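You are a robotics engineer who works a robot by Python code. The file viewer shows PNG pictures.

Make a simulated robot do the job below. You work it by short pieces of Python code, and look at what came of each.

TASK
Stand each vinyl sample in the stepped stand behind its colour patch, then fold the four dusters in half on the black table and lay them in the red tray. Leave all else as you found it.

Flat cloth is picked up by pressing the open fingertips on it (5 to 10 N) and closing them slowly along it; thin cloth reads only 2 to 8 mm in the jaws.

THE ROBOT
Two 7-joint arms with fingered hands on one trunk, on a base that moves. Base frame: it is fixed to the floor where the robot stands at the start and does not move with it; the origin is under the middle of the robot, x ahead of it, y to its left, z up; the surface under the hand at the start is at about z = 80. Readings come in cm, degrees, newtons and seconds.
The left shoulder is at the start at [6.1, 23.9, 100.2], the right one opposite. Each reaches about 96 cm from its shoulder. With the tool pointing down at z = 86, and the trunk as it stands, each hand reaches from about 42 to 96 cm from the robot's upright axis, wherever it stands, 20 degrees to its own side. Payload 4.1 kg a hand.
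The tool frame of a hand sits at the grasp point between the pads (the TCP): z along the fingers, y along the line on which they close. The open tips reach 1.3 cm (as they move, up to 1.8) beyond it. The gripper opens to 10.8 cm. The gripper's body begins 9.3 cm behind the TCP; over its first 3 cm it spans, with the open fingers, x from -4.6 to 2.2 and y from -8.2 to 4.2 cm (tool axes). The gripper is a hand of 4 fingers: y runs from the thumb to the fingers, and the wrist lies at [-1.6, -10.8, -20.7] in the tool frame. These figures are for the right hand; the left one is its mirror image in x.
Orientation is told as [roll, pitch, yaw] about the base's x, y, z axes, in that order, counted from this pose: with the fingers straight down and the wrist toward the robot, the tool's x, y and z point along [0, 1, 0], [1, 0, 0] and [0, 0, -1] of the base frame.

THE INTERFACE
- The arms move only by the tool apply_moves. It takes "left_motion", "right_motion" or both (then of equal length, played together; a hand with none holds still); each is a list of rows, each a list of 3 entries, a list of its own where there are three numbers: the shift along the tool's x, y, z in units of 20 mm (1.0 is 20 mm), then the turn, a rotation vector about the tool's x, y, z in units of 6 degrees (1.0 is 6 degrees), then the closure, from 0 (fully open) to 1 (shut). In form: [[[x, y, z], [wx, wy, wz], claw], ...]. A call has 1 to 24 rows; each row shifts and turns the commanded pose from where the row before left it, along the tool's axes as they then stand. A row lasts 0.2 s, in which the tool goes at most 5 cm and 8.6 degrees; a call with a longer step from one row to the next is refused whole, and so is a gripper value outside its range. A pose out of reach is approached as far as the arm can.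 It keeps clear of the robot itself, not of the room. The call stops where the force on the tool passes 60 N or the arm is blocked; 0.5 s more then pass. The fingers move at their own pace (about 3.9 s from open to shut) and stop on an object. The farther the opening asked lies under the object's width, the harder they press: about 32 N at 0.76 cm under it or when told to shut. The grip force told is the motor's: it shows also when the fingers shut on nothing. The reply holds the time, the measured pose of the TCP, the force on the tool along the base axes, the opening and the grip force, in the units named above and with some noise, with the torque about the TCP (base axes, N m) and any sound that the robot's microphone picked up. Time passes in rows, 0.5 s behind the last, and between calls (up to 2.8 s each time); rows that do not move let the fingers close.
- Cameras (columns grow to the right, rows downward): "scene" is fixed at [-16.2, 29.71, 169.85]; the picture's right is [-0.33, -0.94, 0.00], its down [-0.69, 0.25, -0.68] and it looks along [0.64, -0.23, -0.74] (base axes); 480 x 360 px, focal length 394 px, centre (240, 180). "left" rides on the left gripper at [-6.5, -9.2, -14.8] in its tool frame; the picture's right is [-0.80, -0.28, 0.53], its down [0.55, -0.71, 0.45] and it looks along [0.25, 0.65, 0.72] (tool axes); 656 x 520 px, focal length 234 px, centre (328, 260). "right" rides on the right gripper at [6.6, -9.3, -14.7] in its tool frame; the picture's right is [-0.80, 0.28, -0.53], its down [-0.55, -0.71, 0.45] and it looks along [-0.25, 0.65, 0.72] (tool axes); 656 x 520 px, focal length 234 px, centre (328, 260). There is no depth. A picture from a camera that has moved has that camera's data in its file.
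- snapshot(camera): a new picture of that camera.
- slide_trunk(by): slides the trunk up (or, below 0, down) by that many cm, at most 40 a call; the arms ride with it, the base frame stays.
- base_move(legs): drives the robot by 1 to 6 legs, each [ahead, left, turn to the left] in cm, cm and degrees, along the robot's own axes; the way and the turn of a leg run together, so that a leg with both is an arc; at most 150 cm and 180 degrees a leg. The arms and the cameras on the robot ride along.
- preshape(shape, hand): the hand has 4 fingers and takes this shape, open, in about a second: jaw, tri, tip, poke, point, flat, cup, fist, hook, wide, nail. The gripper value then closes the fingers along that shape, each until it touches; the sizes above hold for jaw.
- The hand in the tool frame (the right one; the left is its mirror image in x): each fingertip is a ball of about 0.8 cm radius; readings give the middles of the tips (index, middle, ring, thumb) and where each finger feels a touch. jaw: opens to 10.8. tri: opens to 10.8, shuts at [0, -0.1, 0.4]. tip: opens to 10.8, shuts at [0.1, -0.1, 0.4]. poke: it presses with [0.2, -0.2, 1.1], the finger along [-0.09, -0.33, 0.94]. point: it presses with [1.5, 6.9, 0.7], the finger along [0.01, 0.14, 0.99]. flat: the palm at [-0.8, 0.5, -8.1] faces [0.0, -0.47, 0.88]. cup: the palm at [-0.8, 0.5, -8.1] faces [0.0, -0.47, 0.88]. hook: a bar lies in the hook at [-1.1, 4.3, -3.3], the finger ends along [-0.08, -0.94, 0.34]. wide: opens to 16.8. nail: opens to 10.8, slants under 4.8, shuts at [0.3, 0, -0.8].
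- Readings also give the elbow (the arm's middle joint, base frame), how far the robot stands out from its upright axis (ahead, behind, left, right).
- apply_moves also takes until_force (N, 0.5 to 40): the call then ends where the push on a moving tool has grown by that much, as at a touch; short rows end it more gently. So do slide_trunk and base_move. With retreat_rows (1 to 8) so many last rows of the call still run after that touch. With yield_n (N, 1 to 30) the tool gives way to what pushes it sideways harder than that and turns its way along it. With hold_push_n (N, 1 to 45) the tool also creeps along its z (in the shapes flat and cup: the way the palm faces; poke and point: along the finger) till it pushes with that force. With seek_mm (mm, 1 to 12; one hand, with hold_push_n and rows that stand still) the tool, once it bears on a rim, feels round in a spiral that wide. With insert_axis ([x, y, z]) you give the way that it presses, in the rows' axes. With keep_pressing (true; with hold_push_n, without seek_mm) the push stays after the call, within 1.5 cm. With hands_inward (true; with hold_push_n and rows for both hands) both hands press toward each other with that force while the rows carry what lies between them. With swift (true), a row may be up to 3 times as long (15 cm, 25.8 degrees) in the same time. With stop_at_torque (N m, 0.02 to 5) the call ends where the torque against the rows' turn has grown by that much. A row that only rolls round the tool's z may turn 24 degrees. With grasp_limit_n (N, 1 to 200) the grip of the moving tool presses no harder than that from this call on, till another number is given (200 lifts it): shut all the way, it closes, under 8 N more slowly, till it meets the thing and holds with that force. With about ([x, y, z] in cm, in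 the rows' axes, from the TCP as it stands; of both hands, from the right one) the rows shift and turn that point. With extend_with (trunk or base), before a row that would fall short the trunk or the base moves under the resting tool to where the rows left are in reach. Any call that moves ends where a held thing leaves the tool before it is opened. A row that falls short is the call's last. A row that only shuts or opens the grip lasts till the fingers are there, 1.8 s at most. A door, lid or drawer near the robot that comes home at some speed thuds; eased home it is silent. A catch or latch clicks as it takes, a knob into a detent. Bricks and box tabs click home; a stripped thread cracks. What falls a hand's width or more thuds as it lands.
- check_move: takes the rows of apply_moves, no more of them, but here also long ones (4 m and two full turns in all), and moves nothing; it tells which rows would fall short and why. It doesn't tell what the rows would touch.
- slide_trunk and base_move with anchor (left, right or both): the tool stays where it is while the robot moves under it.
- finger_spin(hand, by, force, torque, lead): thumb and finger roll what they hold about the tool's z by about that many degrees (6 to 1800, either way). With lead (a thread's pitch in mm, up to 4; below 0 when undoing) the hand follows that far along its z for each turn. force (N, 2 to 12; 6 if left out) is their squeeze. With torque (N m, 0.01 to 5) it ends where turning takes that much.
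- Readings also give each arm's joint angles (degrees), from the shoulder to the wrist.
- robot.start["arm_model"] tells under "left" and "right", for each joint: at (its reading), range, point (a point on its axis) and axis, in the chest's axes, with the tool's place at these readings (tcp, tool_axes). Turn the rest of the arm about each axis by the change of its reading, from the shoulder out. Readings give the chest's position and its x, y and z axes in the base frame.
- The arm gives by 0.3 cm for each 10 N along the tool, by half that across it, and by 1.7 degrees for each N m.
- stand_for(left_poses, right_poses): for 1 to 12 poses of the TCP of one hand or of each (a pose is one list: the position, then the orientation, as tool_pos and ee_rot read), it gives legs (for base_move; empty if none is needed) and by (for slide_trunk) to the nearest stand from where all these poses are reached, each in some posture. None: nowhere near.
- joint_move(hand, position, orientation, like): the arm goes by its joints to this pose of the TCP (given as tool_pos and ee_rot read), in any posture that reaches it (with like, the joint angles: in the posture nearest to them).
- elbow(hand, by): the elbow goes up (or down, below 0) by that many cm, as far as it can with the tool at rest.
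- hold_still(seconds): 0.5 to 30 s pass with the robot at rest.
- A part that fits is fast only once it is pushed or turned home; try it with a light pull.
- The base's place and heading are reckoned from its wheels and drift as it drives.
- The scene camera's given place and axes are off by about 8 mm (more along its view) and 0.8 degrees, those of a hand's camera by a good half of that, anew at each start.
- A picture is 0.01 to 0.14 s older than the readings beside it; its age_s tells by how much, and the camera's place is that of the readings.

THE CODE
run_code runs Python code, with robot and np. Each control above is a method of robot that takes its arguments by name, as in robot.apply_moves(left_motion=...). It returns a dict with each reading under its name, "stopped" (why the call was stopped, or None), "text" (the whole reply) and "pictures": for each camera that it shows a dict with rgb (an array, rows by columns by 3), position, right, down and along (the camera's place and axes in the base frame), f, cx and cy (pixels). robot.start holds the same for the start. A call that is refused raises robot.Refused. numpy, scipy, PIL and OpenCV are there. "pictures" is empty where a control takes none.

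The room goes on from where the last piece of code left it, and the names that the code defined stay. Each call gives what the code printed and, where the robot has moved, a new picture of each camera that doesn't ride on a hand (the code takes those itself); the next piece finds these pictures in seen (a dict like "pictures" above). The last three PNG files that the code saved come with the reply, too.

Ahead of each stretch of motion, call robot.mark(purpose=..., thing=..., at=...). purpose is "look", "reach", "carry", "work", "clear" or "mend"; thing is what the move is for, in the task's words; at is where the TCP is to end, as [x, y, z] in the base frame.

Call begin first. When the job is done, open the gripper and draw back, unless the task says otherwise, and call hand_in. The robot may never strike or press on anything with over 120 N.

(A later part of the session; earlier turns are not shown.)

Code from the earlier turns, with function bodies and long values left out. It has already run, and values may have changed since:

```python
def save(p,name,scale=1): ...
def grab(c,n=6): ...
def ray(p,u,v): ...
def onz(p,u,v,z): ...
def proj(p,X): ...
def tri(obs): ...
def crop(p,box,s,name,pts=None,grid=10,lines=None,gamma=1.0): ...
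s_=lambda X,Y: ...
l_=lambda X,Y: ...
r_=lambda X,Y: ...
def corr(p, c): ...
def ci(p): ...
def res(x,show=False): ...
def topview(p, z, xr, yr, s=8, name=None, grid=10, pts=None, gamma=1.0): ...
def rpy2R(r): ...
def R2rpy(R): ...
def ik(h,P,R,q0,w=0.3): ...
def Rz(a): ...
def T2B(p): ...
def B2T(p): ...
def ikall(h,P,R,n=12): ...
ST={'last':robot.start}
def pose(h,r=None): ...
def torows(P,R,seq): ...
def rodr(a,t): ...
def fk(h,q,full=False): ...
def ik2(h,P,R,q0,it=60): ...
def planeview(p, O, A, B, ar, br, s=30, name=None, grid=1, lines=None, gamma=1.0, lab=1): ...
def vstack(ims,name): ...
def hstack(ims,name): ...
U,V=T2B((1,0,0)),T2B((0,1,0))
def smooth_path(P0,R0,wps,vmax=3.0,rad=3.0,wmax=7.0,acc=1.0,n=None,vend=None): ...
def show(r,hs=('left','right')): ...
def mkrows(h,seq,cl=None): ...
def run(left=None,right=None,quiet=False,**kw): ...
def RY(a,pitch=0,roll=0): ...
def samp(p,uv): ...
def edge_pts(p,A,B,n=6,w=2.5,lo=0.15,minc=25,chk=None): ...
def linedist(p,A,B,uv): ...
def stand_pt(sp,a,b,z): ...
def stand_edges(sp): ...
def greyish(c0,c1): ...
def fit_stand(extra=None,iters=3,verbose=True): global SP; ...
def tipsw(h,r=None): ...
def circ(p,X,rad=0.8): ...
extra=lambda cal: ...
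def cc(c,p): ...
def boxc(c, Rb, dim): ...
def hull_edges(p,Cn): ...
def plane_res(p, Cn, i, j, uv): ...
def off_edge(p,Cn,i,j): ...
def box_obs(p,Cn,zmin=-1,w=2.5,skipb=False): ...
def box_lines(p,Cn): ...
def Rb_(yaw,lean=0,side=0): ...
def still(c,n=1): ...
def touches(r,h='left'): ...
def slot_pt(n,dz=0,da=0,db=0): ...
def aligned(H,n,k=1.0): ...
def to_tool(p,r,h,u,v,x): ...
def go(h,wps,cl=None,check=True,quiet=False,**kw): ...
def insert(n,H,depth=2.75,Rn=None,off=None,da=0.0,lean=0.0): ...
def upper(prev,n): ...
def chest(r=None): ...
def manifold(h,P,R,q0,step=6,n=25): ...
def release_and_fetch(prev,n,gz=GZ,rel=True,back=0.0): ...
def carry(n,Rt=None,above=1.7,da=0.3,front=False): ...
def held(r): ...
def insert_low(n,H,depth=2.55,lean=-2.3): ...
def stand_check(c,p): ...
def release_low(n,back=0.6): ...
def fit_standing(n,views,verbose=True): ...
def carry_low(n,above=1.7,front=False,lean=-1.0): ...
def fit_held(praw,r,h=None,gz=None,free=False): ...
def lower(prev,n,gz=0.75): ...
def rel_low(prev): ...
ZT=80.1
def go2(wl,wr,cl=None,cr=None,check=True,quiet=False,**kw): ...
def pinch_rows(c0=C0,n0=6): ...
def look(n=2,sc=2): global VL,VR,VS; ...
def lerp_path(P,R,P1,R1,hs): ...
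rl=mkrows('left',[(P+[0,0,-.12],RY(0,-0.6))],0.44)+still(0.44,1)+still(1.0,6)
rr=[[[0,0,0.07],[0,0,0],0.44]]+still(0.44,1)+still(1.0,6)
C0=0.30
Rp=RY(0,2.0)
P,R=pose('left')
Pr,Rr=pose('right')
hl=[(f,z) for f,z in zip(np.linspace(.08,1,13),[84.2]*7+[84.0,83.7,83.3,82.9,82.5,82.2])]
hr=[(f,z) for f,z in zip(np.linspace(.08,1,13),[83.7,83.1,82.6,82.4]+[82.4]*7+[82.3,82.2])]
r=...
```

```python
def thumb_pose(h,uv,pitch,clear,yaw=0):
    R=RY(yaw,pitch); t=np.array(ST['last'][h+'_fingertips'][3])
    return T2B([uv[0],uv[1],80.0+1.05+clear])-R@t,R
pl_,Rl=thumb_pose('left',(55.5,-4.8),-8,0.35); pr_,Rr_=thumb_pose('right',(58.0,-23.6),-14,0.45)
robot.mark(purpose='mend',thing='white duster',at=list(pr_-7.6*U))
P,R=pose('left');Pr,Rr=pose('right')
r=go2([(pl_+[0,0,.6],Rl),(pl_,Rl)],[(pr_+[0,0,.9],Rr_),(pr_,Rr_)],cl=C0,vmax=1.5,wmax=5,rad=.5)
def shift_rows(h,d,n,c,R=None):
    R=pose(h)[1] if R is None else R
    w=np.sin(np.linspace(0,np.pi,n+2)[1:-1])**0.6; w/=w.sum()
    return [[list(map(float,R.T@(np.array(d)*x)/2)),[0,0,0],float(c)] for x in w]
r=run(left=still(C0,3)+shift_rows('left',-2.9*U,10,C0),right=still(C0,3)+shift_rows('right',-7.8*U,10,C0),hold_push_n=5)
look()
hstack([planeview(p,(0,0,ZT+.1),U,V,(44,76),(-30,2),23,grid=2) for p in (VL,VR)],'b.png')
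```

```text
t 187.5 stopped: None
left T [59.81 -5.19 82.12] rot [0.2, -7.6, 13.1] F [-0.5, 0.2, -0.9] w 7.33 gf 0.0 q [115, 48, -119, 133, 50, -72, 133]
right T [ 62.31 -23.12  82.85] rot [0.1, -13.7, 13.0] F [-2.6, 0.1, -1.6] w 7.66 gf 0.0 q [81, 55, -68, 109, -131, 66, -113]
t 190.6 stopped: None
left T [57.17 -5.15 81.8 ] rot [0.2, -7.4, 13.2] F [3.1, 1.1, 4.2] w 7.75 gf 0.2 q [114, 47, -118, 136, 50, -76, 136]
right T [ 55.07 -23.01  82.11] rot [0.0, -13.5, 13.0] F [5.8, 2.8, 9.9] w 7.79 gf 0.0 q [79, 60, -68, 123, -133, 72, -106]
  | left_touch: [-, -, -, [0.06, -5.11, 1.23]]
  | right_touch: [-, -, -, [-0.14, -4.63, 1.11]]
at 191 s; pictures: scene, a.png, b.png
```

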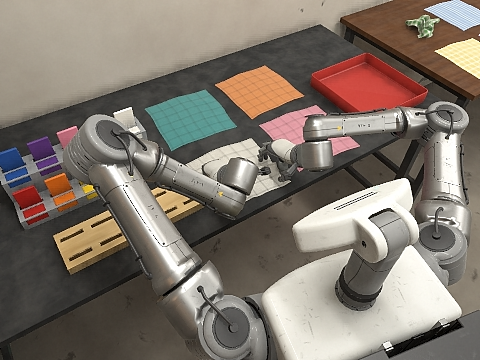

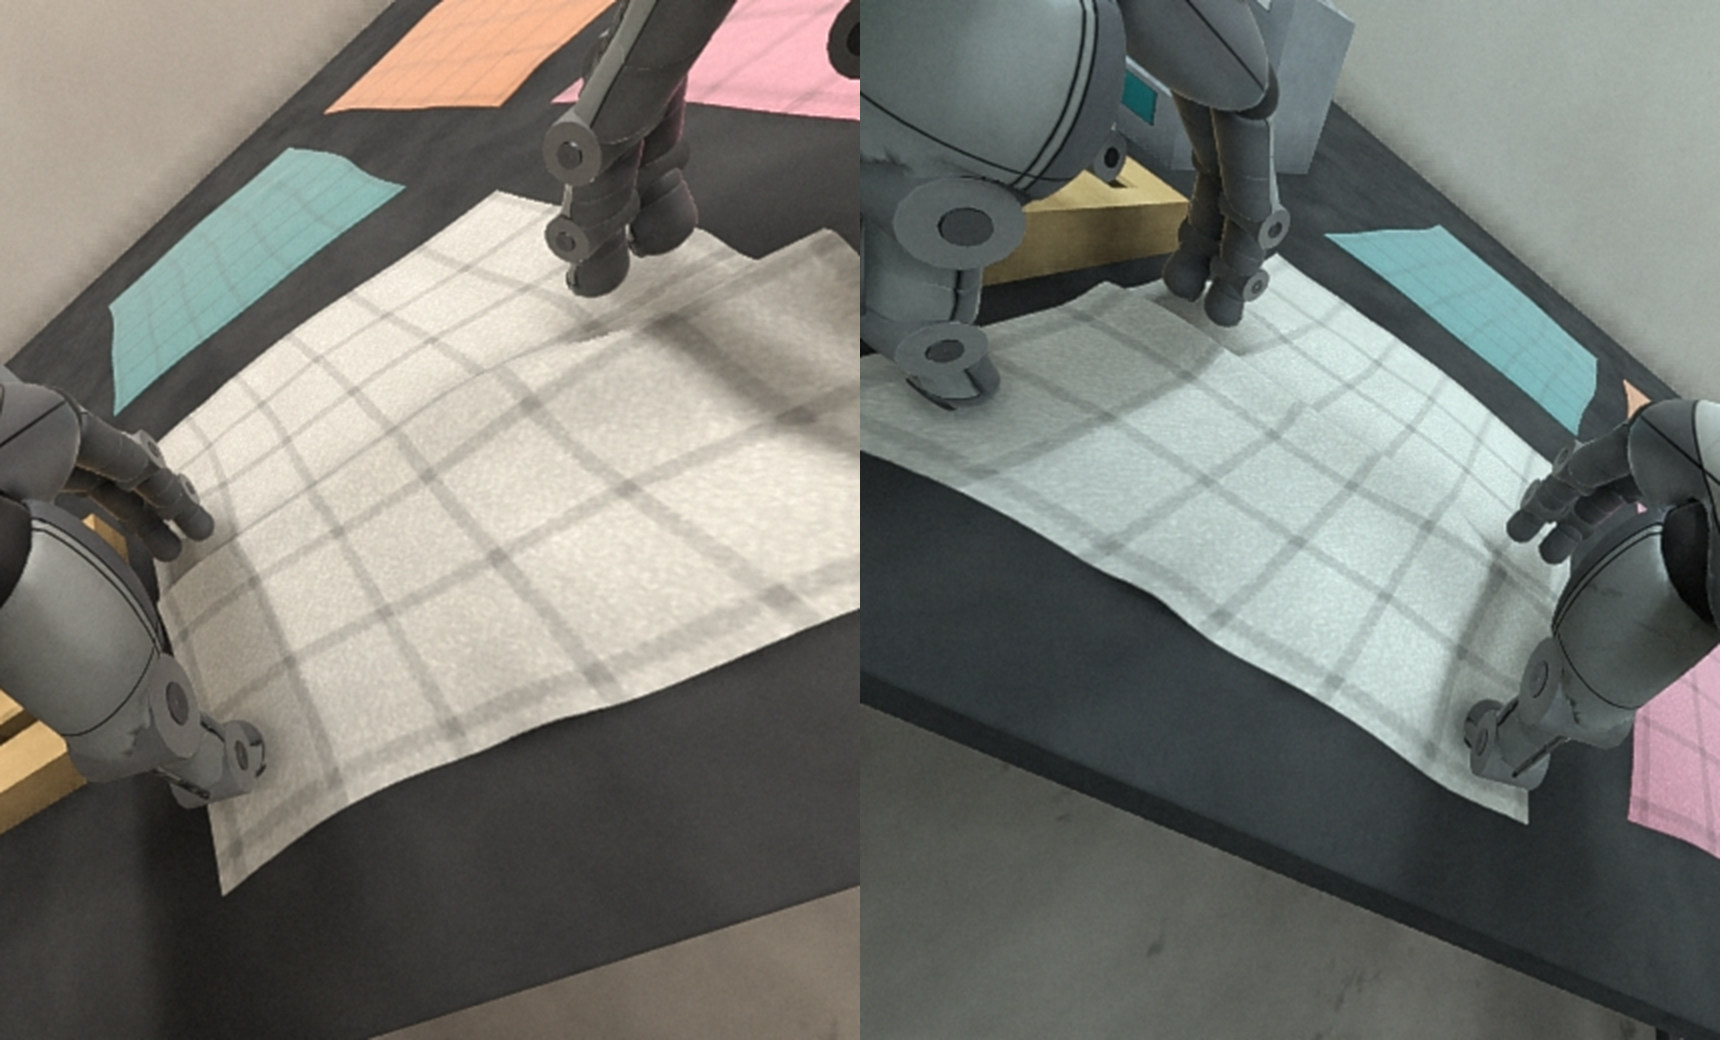

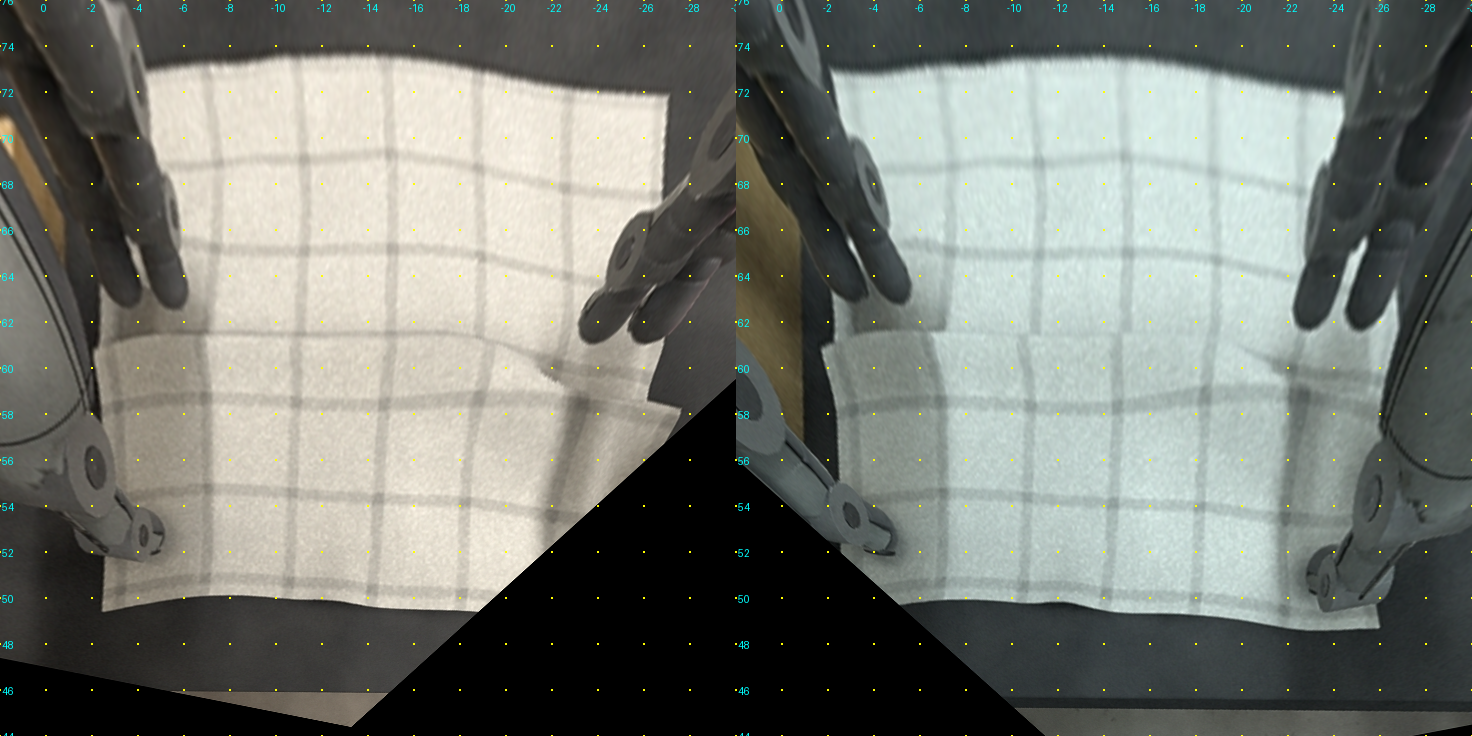

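```python
C0=0.05; PIT=-3.5
GL,GR=np.array([63.6,-4.8]),np.array([62.6,-23.9])
robot.mark(purpose='mend',thing='white duster',at=list(T2B([*GL,81.5])))
Rp=RY(0,PIT)
P,R=pose('left');Pr,Rr=pose('right')
r=go2([(P+[0,0,2.6],R),(T2B([*GL,84.4]),Rp),(T2B([*GL,82.4]),Rp)],[(Pr+[0,0,2.6],Rr),(T2B([*GR,84.6]),Rp),(T2B([*GR,82.5]),Rp)],cl=C0,vmax=1.6,rad=1.5)
robot.mark(purpose='reach',thing='white duster',at=list(T2B([*GL,81.5])))
rows=still(C0,5)+still(1.0,6)
r=run(left=rows,right=rows,hold_push_n=7,grasp_limit_n=7.5)
print(r['left_fingertips'],r['right_fingertips'])
look()
hstack([planeview(p,(0,0,ZT+.1),U,V,(44,76),(-30,2),23,grid=2) for p in (VL,VR)],'b.png')
```

```text
t 192.9 stopped: None
left T [63.5  -4.9  82.15] rot [0.0, -3.7, 13.0] F [1.2, 0.1, -1.0] w 10.03 gf 0.1 q [113, 50, -117, 126, 54, -66, 124]
right T [ 62.37 -23.92  82.  ] rot [0.0, -3.7, 13.6] F [-3.3, -0.3, -1.9] w 10.3 gf 0.2 q [82, 54, -69, 100, -119, 66, -124]
t 198.3 stopped: stopped in row 6 (right hand): the held thing left the tool; the commanded pose is now the measured one
left T [63.43 -4.96 81.44] rot [0.1, -2.8, 12.9] F [-3.6, 1.2, 4.3] w 3.99 gf 7.4 q [112, 49, -117, 125, 55, -66, 124]
right T [ 62.24 -23.87  81.43] rot [-0.2, -2.2, 13.9] F [-4.7, -0.7, 2.5] w 7.03 gf 7.6 q [82, 53, -69, 99, -118, 67, -125]
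  | left_mean force: [-1.23, 0.35, 5.68]
  | left_touch: [-, -, -, [0.23, -5.58, 1.22]]
  | right_mean force: [-1.88, -1.78, 5.45]
  | stopped in row 6 (right hand): the held thing left the tool; the commanded pose is now the measured one
[[-0.8, -0.31, 0.38], [1.0, -0.12, 0.23], [2.66, -0.79, -6.39], [0.53, -4.93, 0.3]] [[0.82, 5.52, 0.65], [-0.98, 0.19, 0.22], [-2.75, -0.72, -6.58], [-0.65, -4.84, 0.45]]
at 199 s; pictures: scene, a.png, b.png
```

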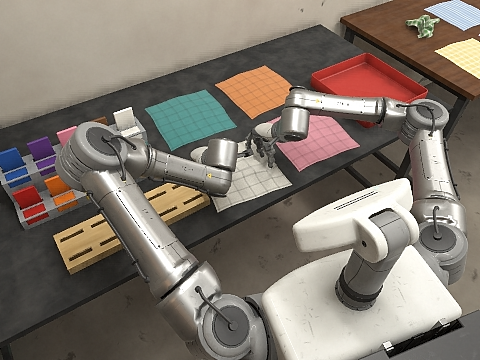

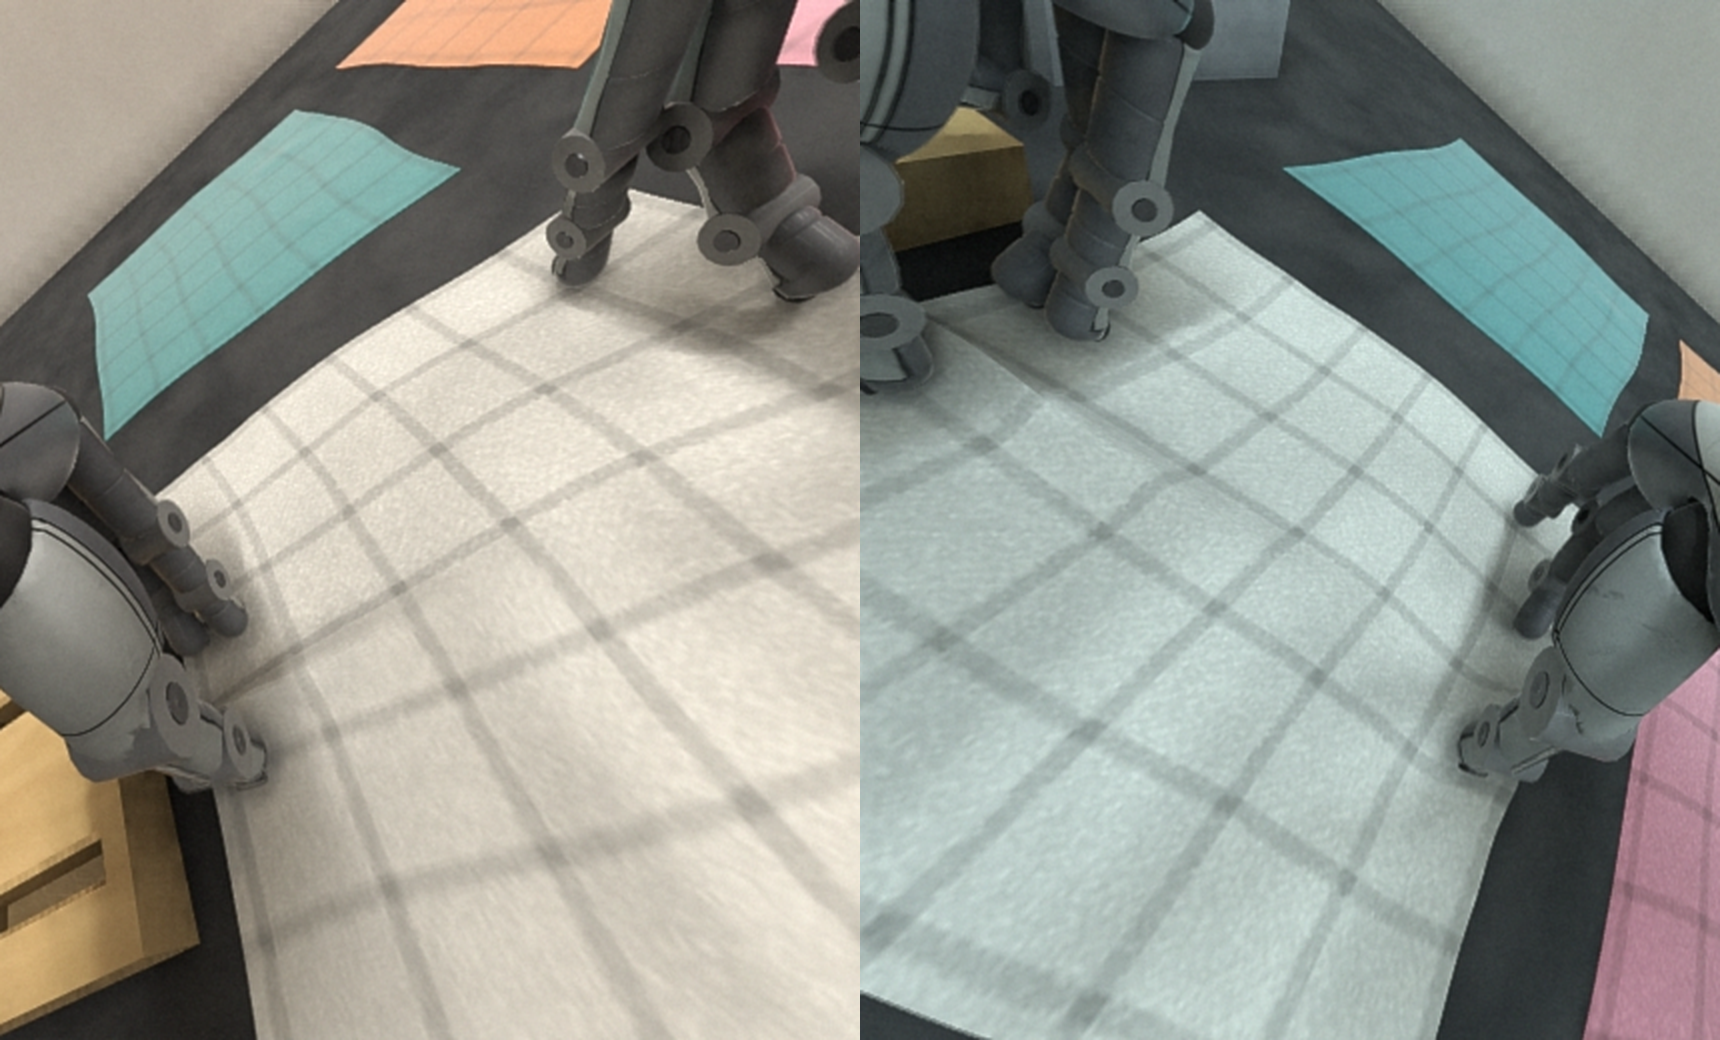

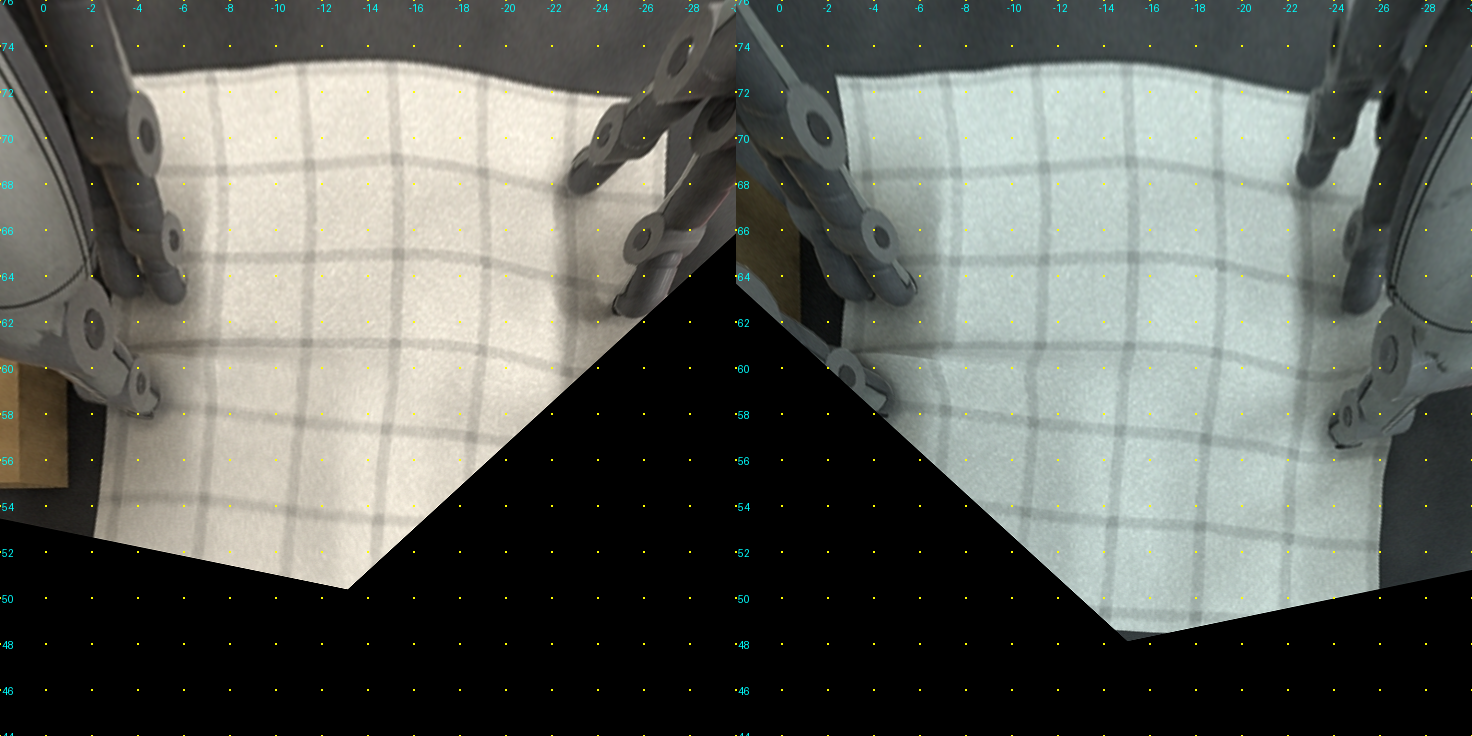

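```python
C0=0.35; PIT=-6.5
def thumb_pose(h,uv,pitch,clear,yaw=0,c=C0):
    R=RY(yaw,pitch); t=np.array([(1 if h=='left' else -1)*(0.7-0.8*c),-(6.1-5.3*c),0.27])
    return T2B([uv[0],uv[1],80.0+1.05+clear])-R@t,R
pl_,Rl=thumb_pose('left',(57.0,-4.6),PIT,0.6); pr_,Rr_=thumb_pose('right',(54.9,-24.0),PIT,0.6)
robot.mark(purpose='mend',thing='white duster',at=list(pl_+4.6*U))
P,R=pose('left');Pr,Rr=pose('right')
r=go2([(P+[0,0,1.9],R),(pl_+[0,0,1.0],Rl),(pl_,Rl)],[(Pr+[0,0,1.9],Rr),(pr_+[0,0,1.0],Rr_),(pr_,Rr_)],cl=C0,vmax=.6,n=11,rad=.8,grasp_limit_n=14)
print(r['left_fingertips'],r['right_fingertips'])
robot.mark(purpose='work',thing='white duster',at=list(pl_+4.6*U))
r=run(left=still(C0,3)+shift_rows('left',4.9*U,10,C0),right=still(C0,3)+shift_rows('right',6.0*U,10,C0),hold_push_n=5)
print(r['left_fingertips'],r['right_fingertips'])
look()
hstack([planeview(p,(0,0,ZT+.1),U,V,(44,76),(-30,2),23,grid=2) for p in (VL,VR)],'b.png')
```

```text
t 202.2 stopped: None
left T [61.3  -4.96 82.21] rot [-0.1, -7.1, 13.5] F [-0.5, 0.0, 0.3] w 7.03 gf 0.1 q [113, 49, -117, 130, 50, -72, 130]
right T [ 59.22 -23.64  82.23] rot [0.0, -7.4, 13.3] F [-1.1, 0.1, 0.4] w 6.96 gf 0.1 q [81, 57, -68, 110, -124, 68, -116]
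[[-0.84, 4.28, 0.42], [0.98, 4.29, 0.51], [2.64, -0.79, -6.01], [0.47, -4.25, 0.25]] [[0.83, 4.29, 0.47], [-0.97, 4.29, 0.4], [-2.72, -0.75, -6.05], [-0.43, -4.37, 0.26]]
t 205.3 stopped: None
left T [66.1  -4.97 81.77] rot [0.0, -6.7, 13.4] F [-3.1, -0.8, 4.1] w 6.86 gf 0.2 q [110, 49, -117, 122, 50, -67, 124]
right T [ 65.1  -23.61  81.79] rot [0.0, -6.9, 13.3] F [-4.6, -0.3, 2.7] w 7.03 gf 0.1 q [82, 52, -69, 97, -122, 64, -123]
  | left_touch: [-, -, -, [0.13, -4.63, 1.26]]
[[-0.84, 4.28, 0.42], [0.98, 4.29, 0.51], [2.64, -0.79, -6.01], [0.4, -4.09, 0.26]] [[0.83, 4.29, 0.47], [-0.97, 4.29, 0.4], [-2.72, -0.75, -6.05], [-0.52, -4.36, 0.36]]
at 205 s; pictures: scene, a.png, b.png
```

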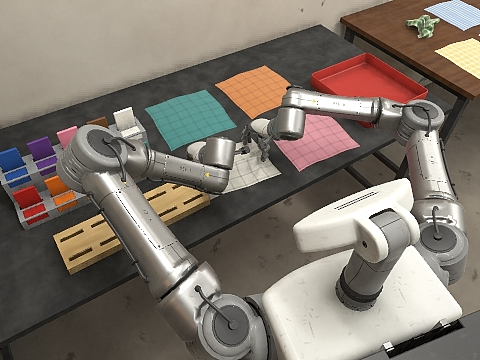

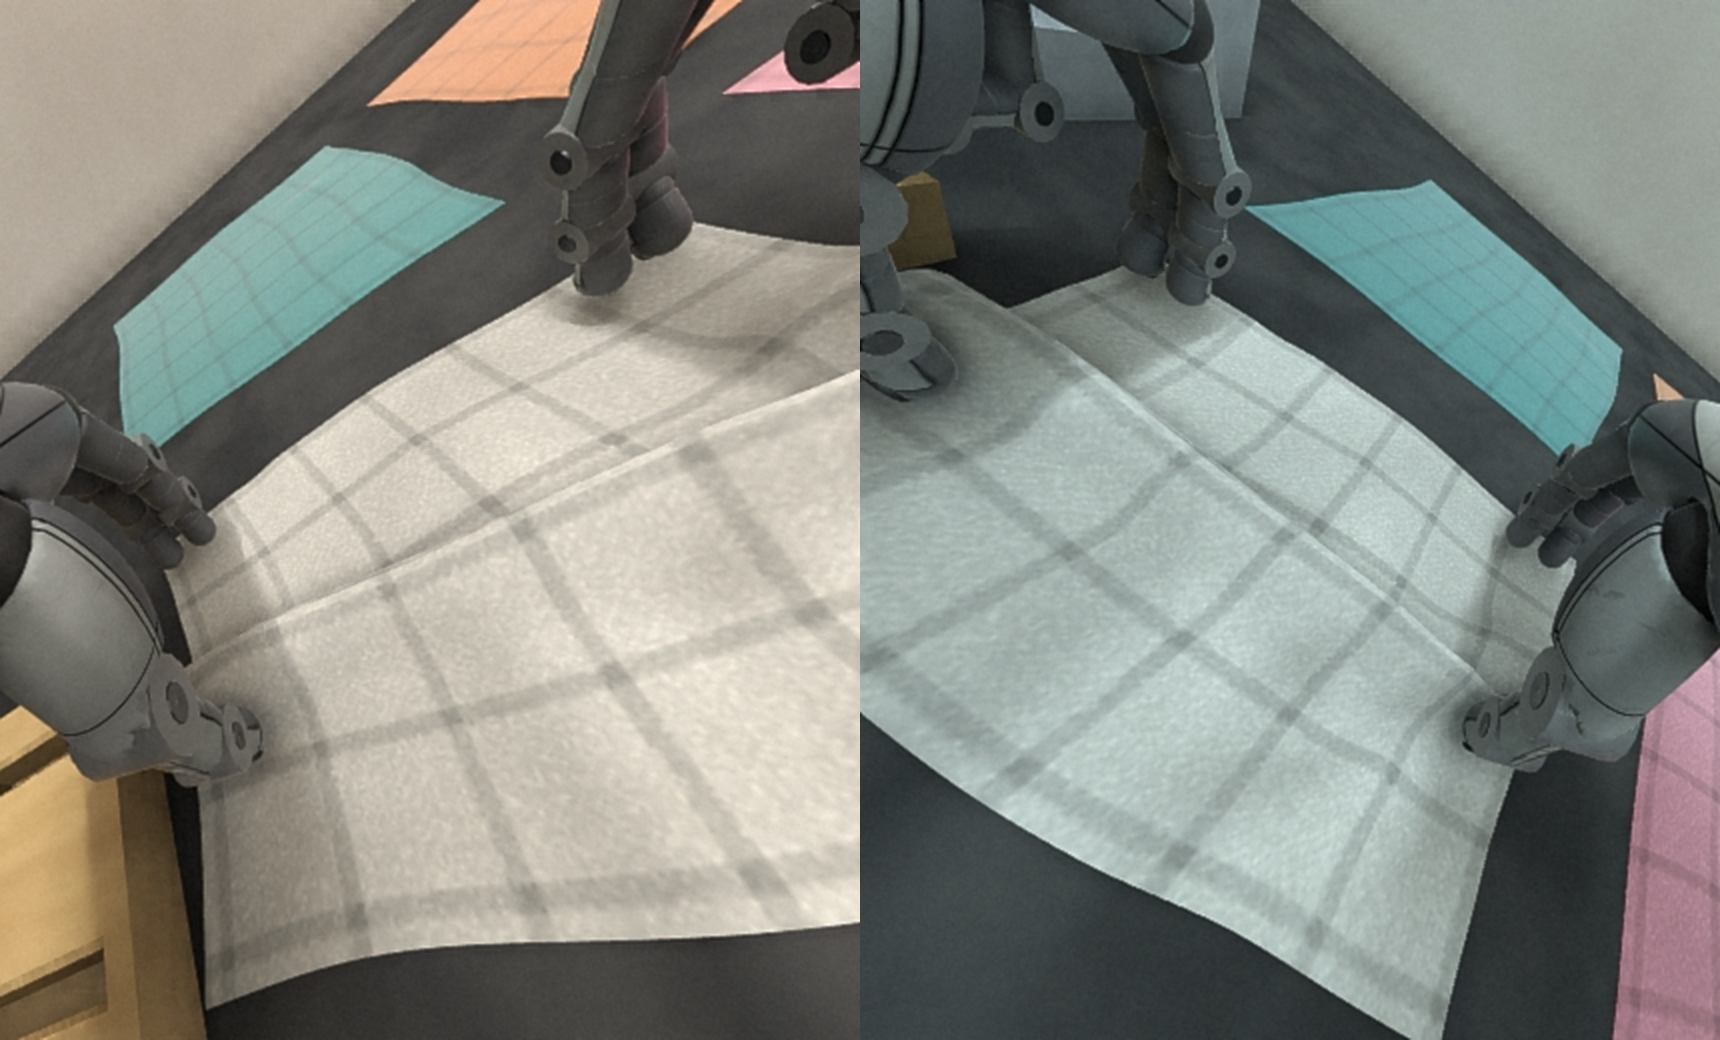

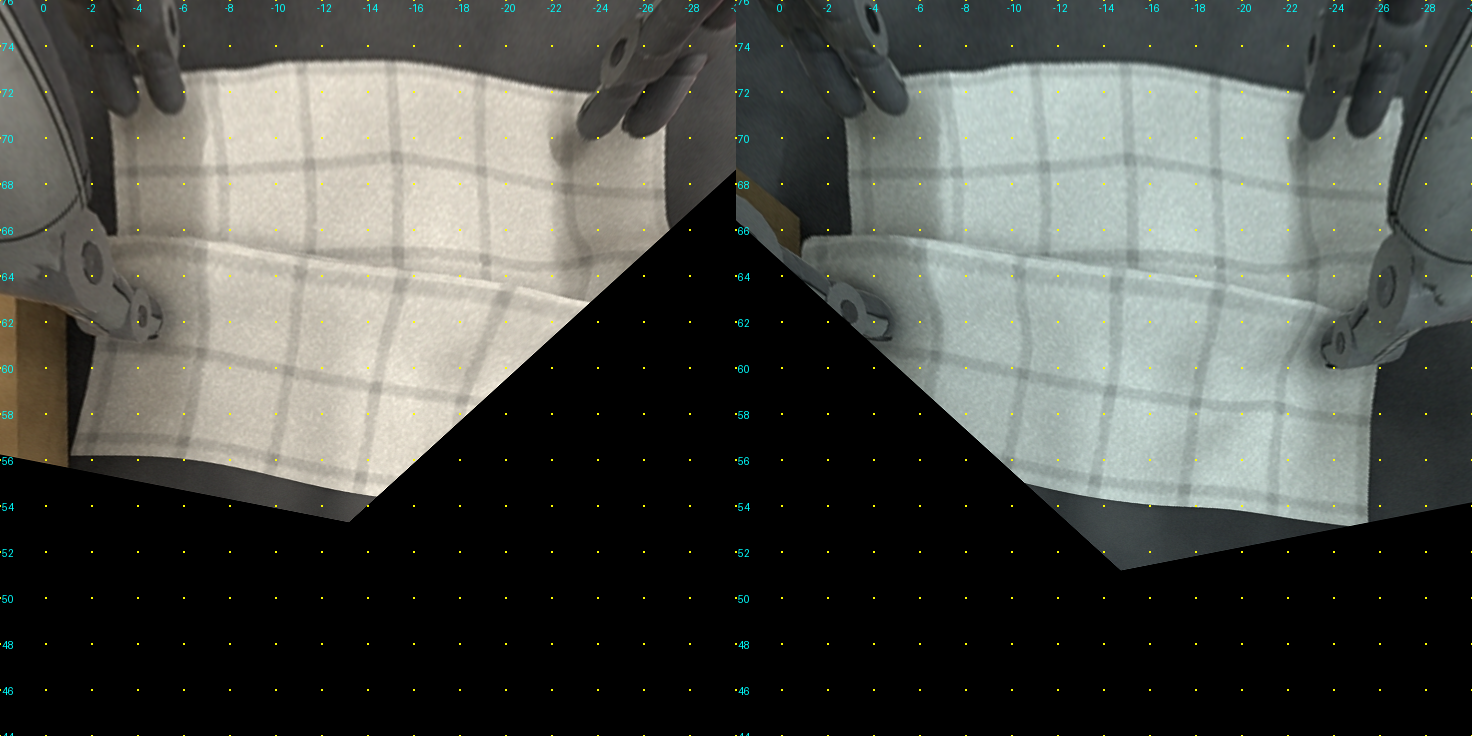

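```python
robot.mark(purpose='mend',thing='white duster',at=list(pose('left')[0]-8.0*U))
r=run(left=still(C0,1)+shift_rows('left',-8.2*U-0.3*V,11,C0),right=still(C0,1)+shift_rows('right',-6.3*U,11,C0),hold_push_n=5)
look()
hstack([planeview(p,(0,0,ZT+.1),U,V,(44,76),(-30,2),23,grid=2) for p in (VL,VR)],'b.png')
```

```text
t 208.2 stopped: None
left T [58.23 -5.17 81.72] rot [-0.1, -6.7, 13.5] F [2.0, 2.0, 6.6] w 7.49 gf 0.0 q [111, 48, -114, 135, 50, -77, 133]
right T [ 59.06 -23.63  81.69] rot [0.0, -7.1, 13.3] F [3.8, 1.1, 5.8] w 7.49 gf 0.0 q [81, 57, -69, 110, -124, 68, -116]
  | left_touch: [-, -, -, [0.1, -5.0, 1.18]]
  | right_touch: [-, -, -, [-0.12, -4.64, 1.15]]
at 208 s; pictures: scene, a.png, b.png
```

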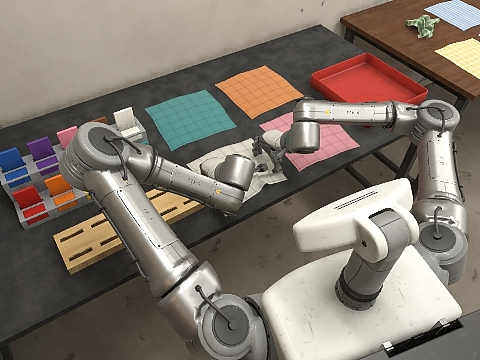

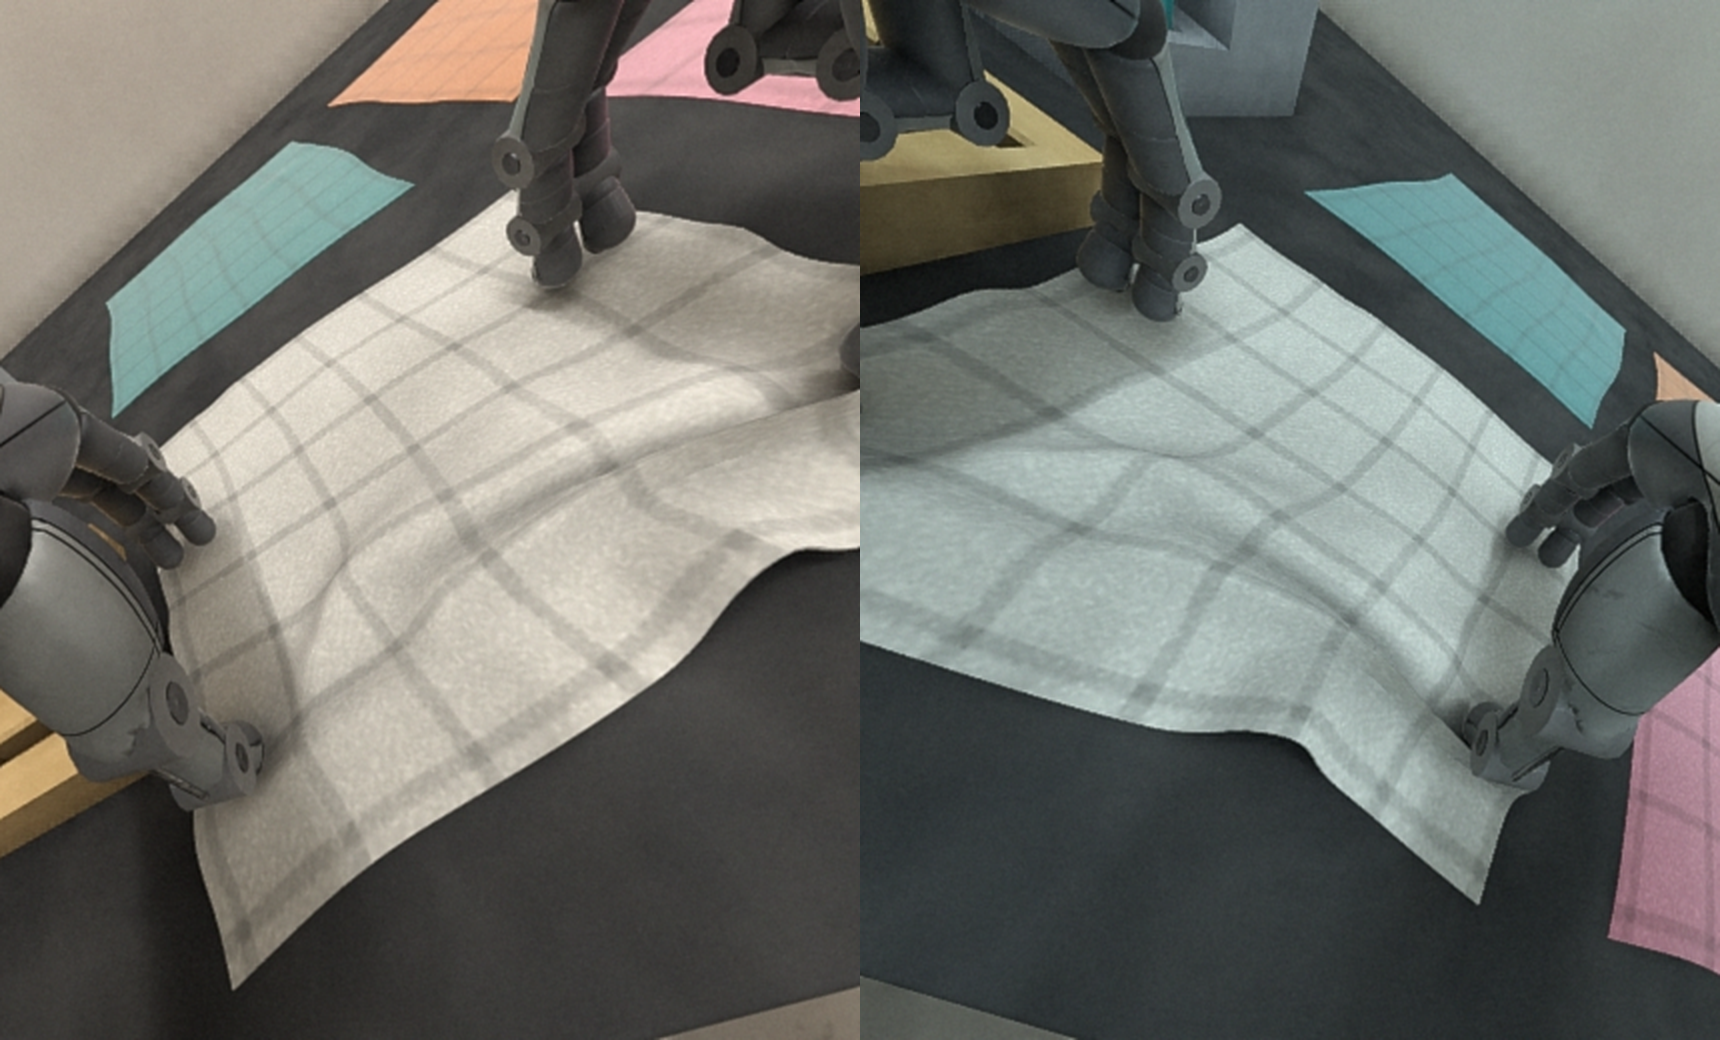

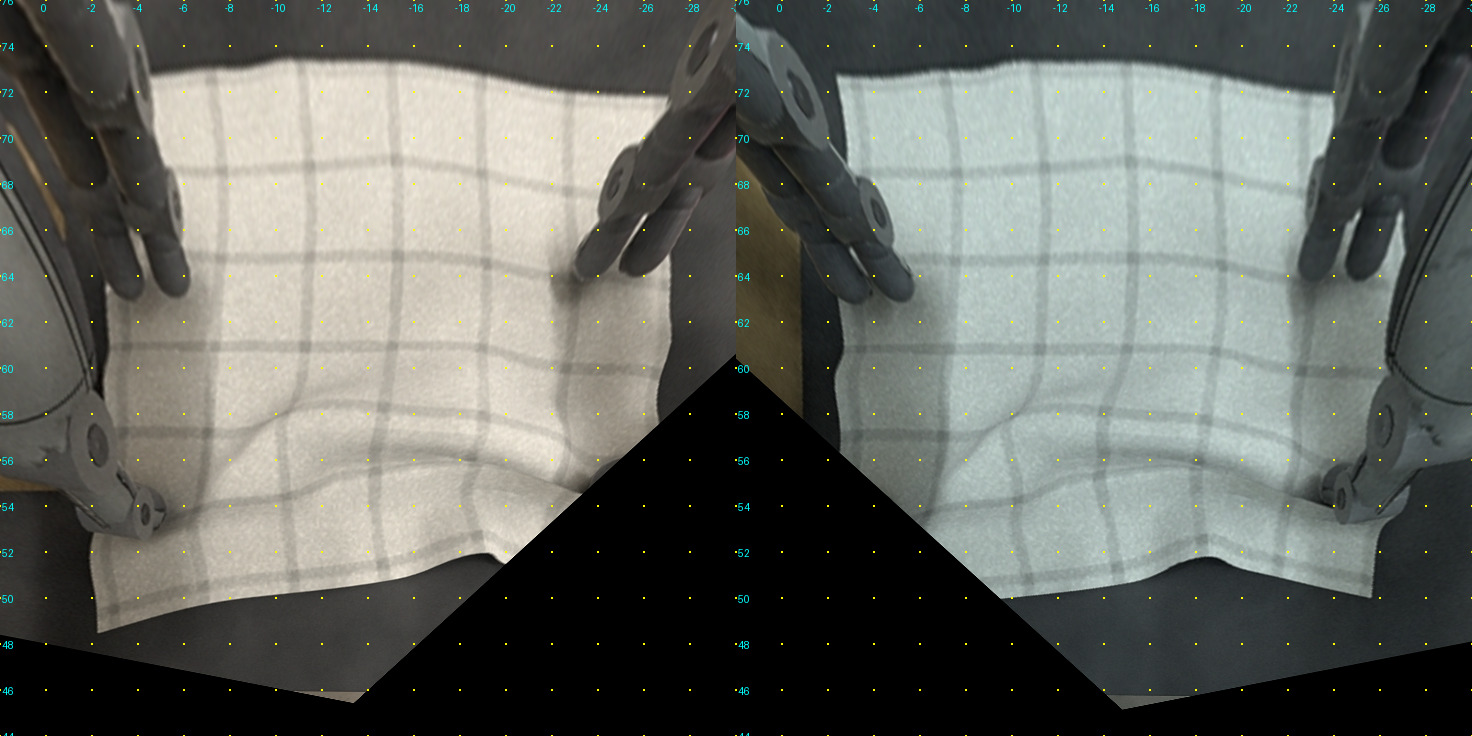

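```python
C0=0.5; PIT=-5.5
pl_,Rl=thumb_pose('left',(60.75-3.45,-4.9),PIT,0.55,c=C0); pr_,Rr_=thumb_pose('right',(59.65-3.45,-24.5),PIT,0.55,c=C0)
robot.mark(purpose='reach',thing='white duster',at=list(pl_+2.6*U))
P,R=pose('left');Pr,Rr=pose('right')
sl=smooth_path(P,R,[(P+[0,0,2.0],R),(pl_+[0,0,1.4],Rl),(pl_,Rl)],vmax=.8,n=9,rad=.7)
sr=smooth_path(Pr,Rr,[(Pr+[0,0,2.0],Rr),(pr_+[0,0,1.4],Rr_),(pr_,Rr_)],vmax=.8,n=9,rad=.7)
cl=[0.31]*3+[C0]*6
r=run(left=mkrows('left',sl,cl),right=mkrows('right',sr,cl),grasp_limit_n=15)
print(r['left_fingertips'],r['right_fingertips'])
r=run(left=still(C0,4),right=still(C0,4),hold_push_n=6)
def ramp_rows(h,c0,c1,d,n):
    R=pose(h)[1]
    return [[list(map(float,R.T@(np.array(d)/n)/2)),[0,0,0],float(c0+(c1-c0)*(i+1)/n)] for i in range(n)]
d=2.0*U+np.array([0,0,-.15])
rl=ramp_rows('left',C0,0.86,d,9);rr=ramp_rows('right',C0,0.86,d,9)
r=run(left=rl,right=rr)
print(r['left_fingertips'],r['right_fingertips'])
look()
hstack([planeview(p,(0,0,ZT+.1),U,V,(44,76),(-30,2),23,grid=2) for p in (VL,VR)],'b.png')
```

```text
t 210.9 stopped: None
left T [60.55 -5.23 81.9 ] rot [0.1, -5.8, 13.4] F [-0.6, -0.7, -1.0] w 5.41 gf 0.1 q [111, 49, -114, 131, 51, -73, 129]
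right T [ 59.56 -24.2   81.82] rot [0.1, -5.7, 13.2] F [-0.1, -0.2, 0.3] w 5.38 gf 0.0 q [81, 57, -69, 108, -122, 67, -118]
[[-0.94, 3.51, 0.34], [1.01, 3.46, 0.49], [2.64, -0.79, -6.01], [0.32, -3.53, 0.25]] [[0.92, 3.53, 0.4], [-0.97, 3.42, 0.38], [-2.72, -0.75, -6.05], [-0.3, -3.48, 0.3]]
t 212.0 stopped: None
left T [60.59 -5.26 81.6 ] rot [0.1, -5.5, 13.3] F [0.1, 1.1, 8.0] w 5.45 gf 0.1 q [110, 49, -114, 130, 51, -73, 129]
right T [ 59.53 -24.19  81.62] rot [0.1, -5.6, 13.3] F [-1.1, -1.6, 5.9] w 5.38 gf 0.0 q [81, 57, -69, 108, -122, 67, -118]
  | left_mean force: [0.18, 0.39, 4.15]
  | left_touch: [-, -, -, [-0.02, -3.9, 1.21]]
  | right_mean force: [-0.97, -1.1, 4.12]
t 214.1 stopped: stopped in row 7 (left hand): the held thing left the tool; the commanded pose is now the measured one
left T [62.26 -5.26 81.39] rot [0.0, -6.0, 13.4] F [3.7, 1.5, 4.3] w 2.24 gf 0.1 q [110, 49, -114, 128, 51, -72, 127]
right T [ 61.06 -24.16  81.58] rot [0.3, -5.4, 13.2] F [-2.0, -0.9, -1.0] w 1.91 gf 14.7 q [81, 56, -69, 104, -122, 66, -120]
  | left_touch: [-, -, -, [-0.45, -1.72, 1.15]]
  | stopped in row 7 (left hand): the held thing left the tool; the commanded pose is now the measured one
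[[-1.05, 1.84, 0.54], [1.03, 1.88, 0.35], [2.64, -0.79, -6.01], [-0.02, -1.51, 0.14]] [[0.94, 1.24, 0.18], [-0.96, 1.16, 0.12], [-2.67, -0.67, -6.37], [0.15, -0.33, -0.23]]
at 215 s; pictures: scene, a.png, b.png
```

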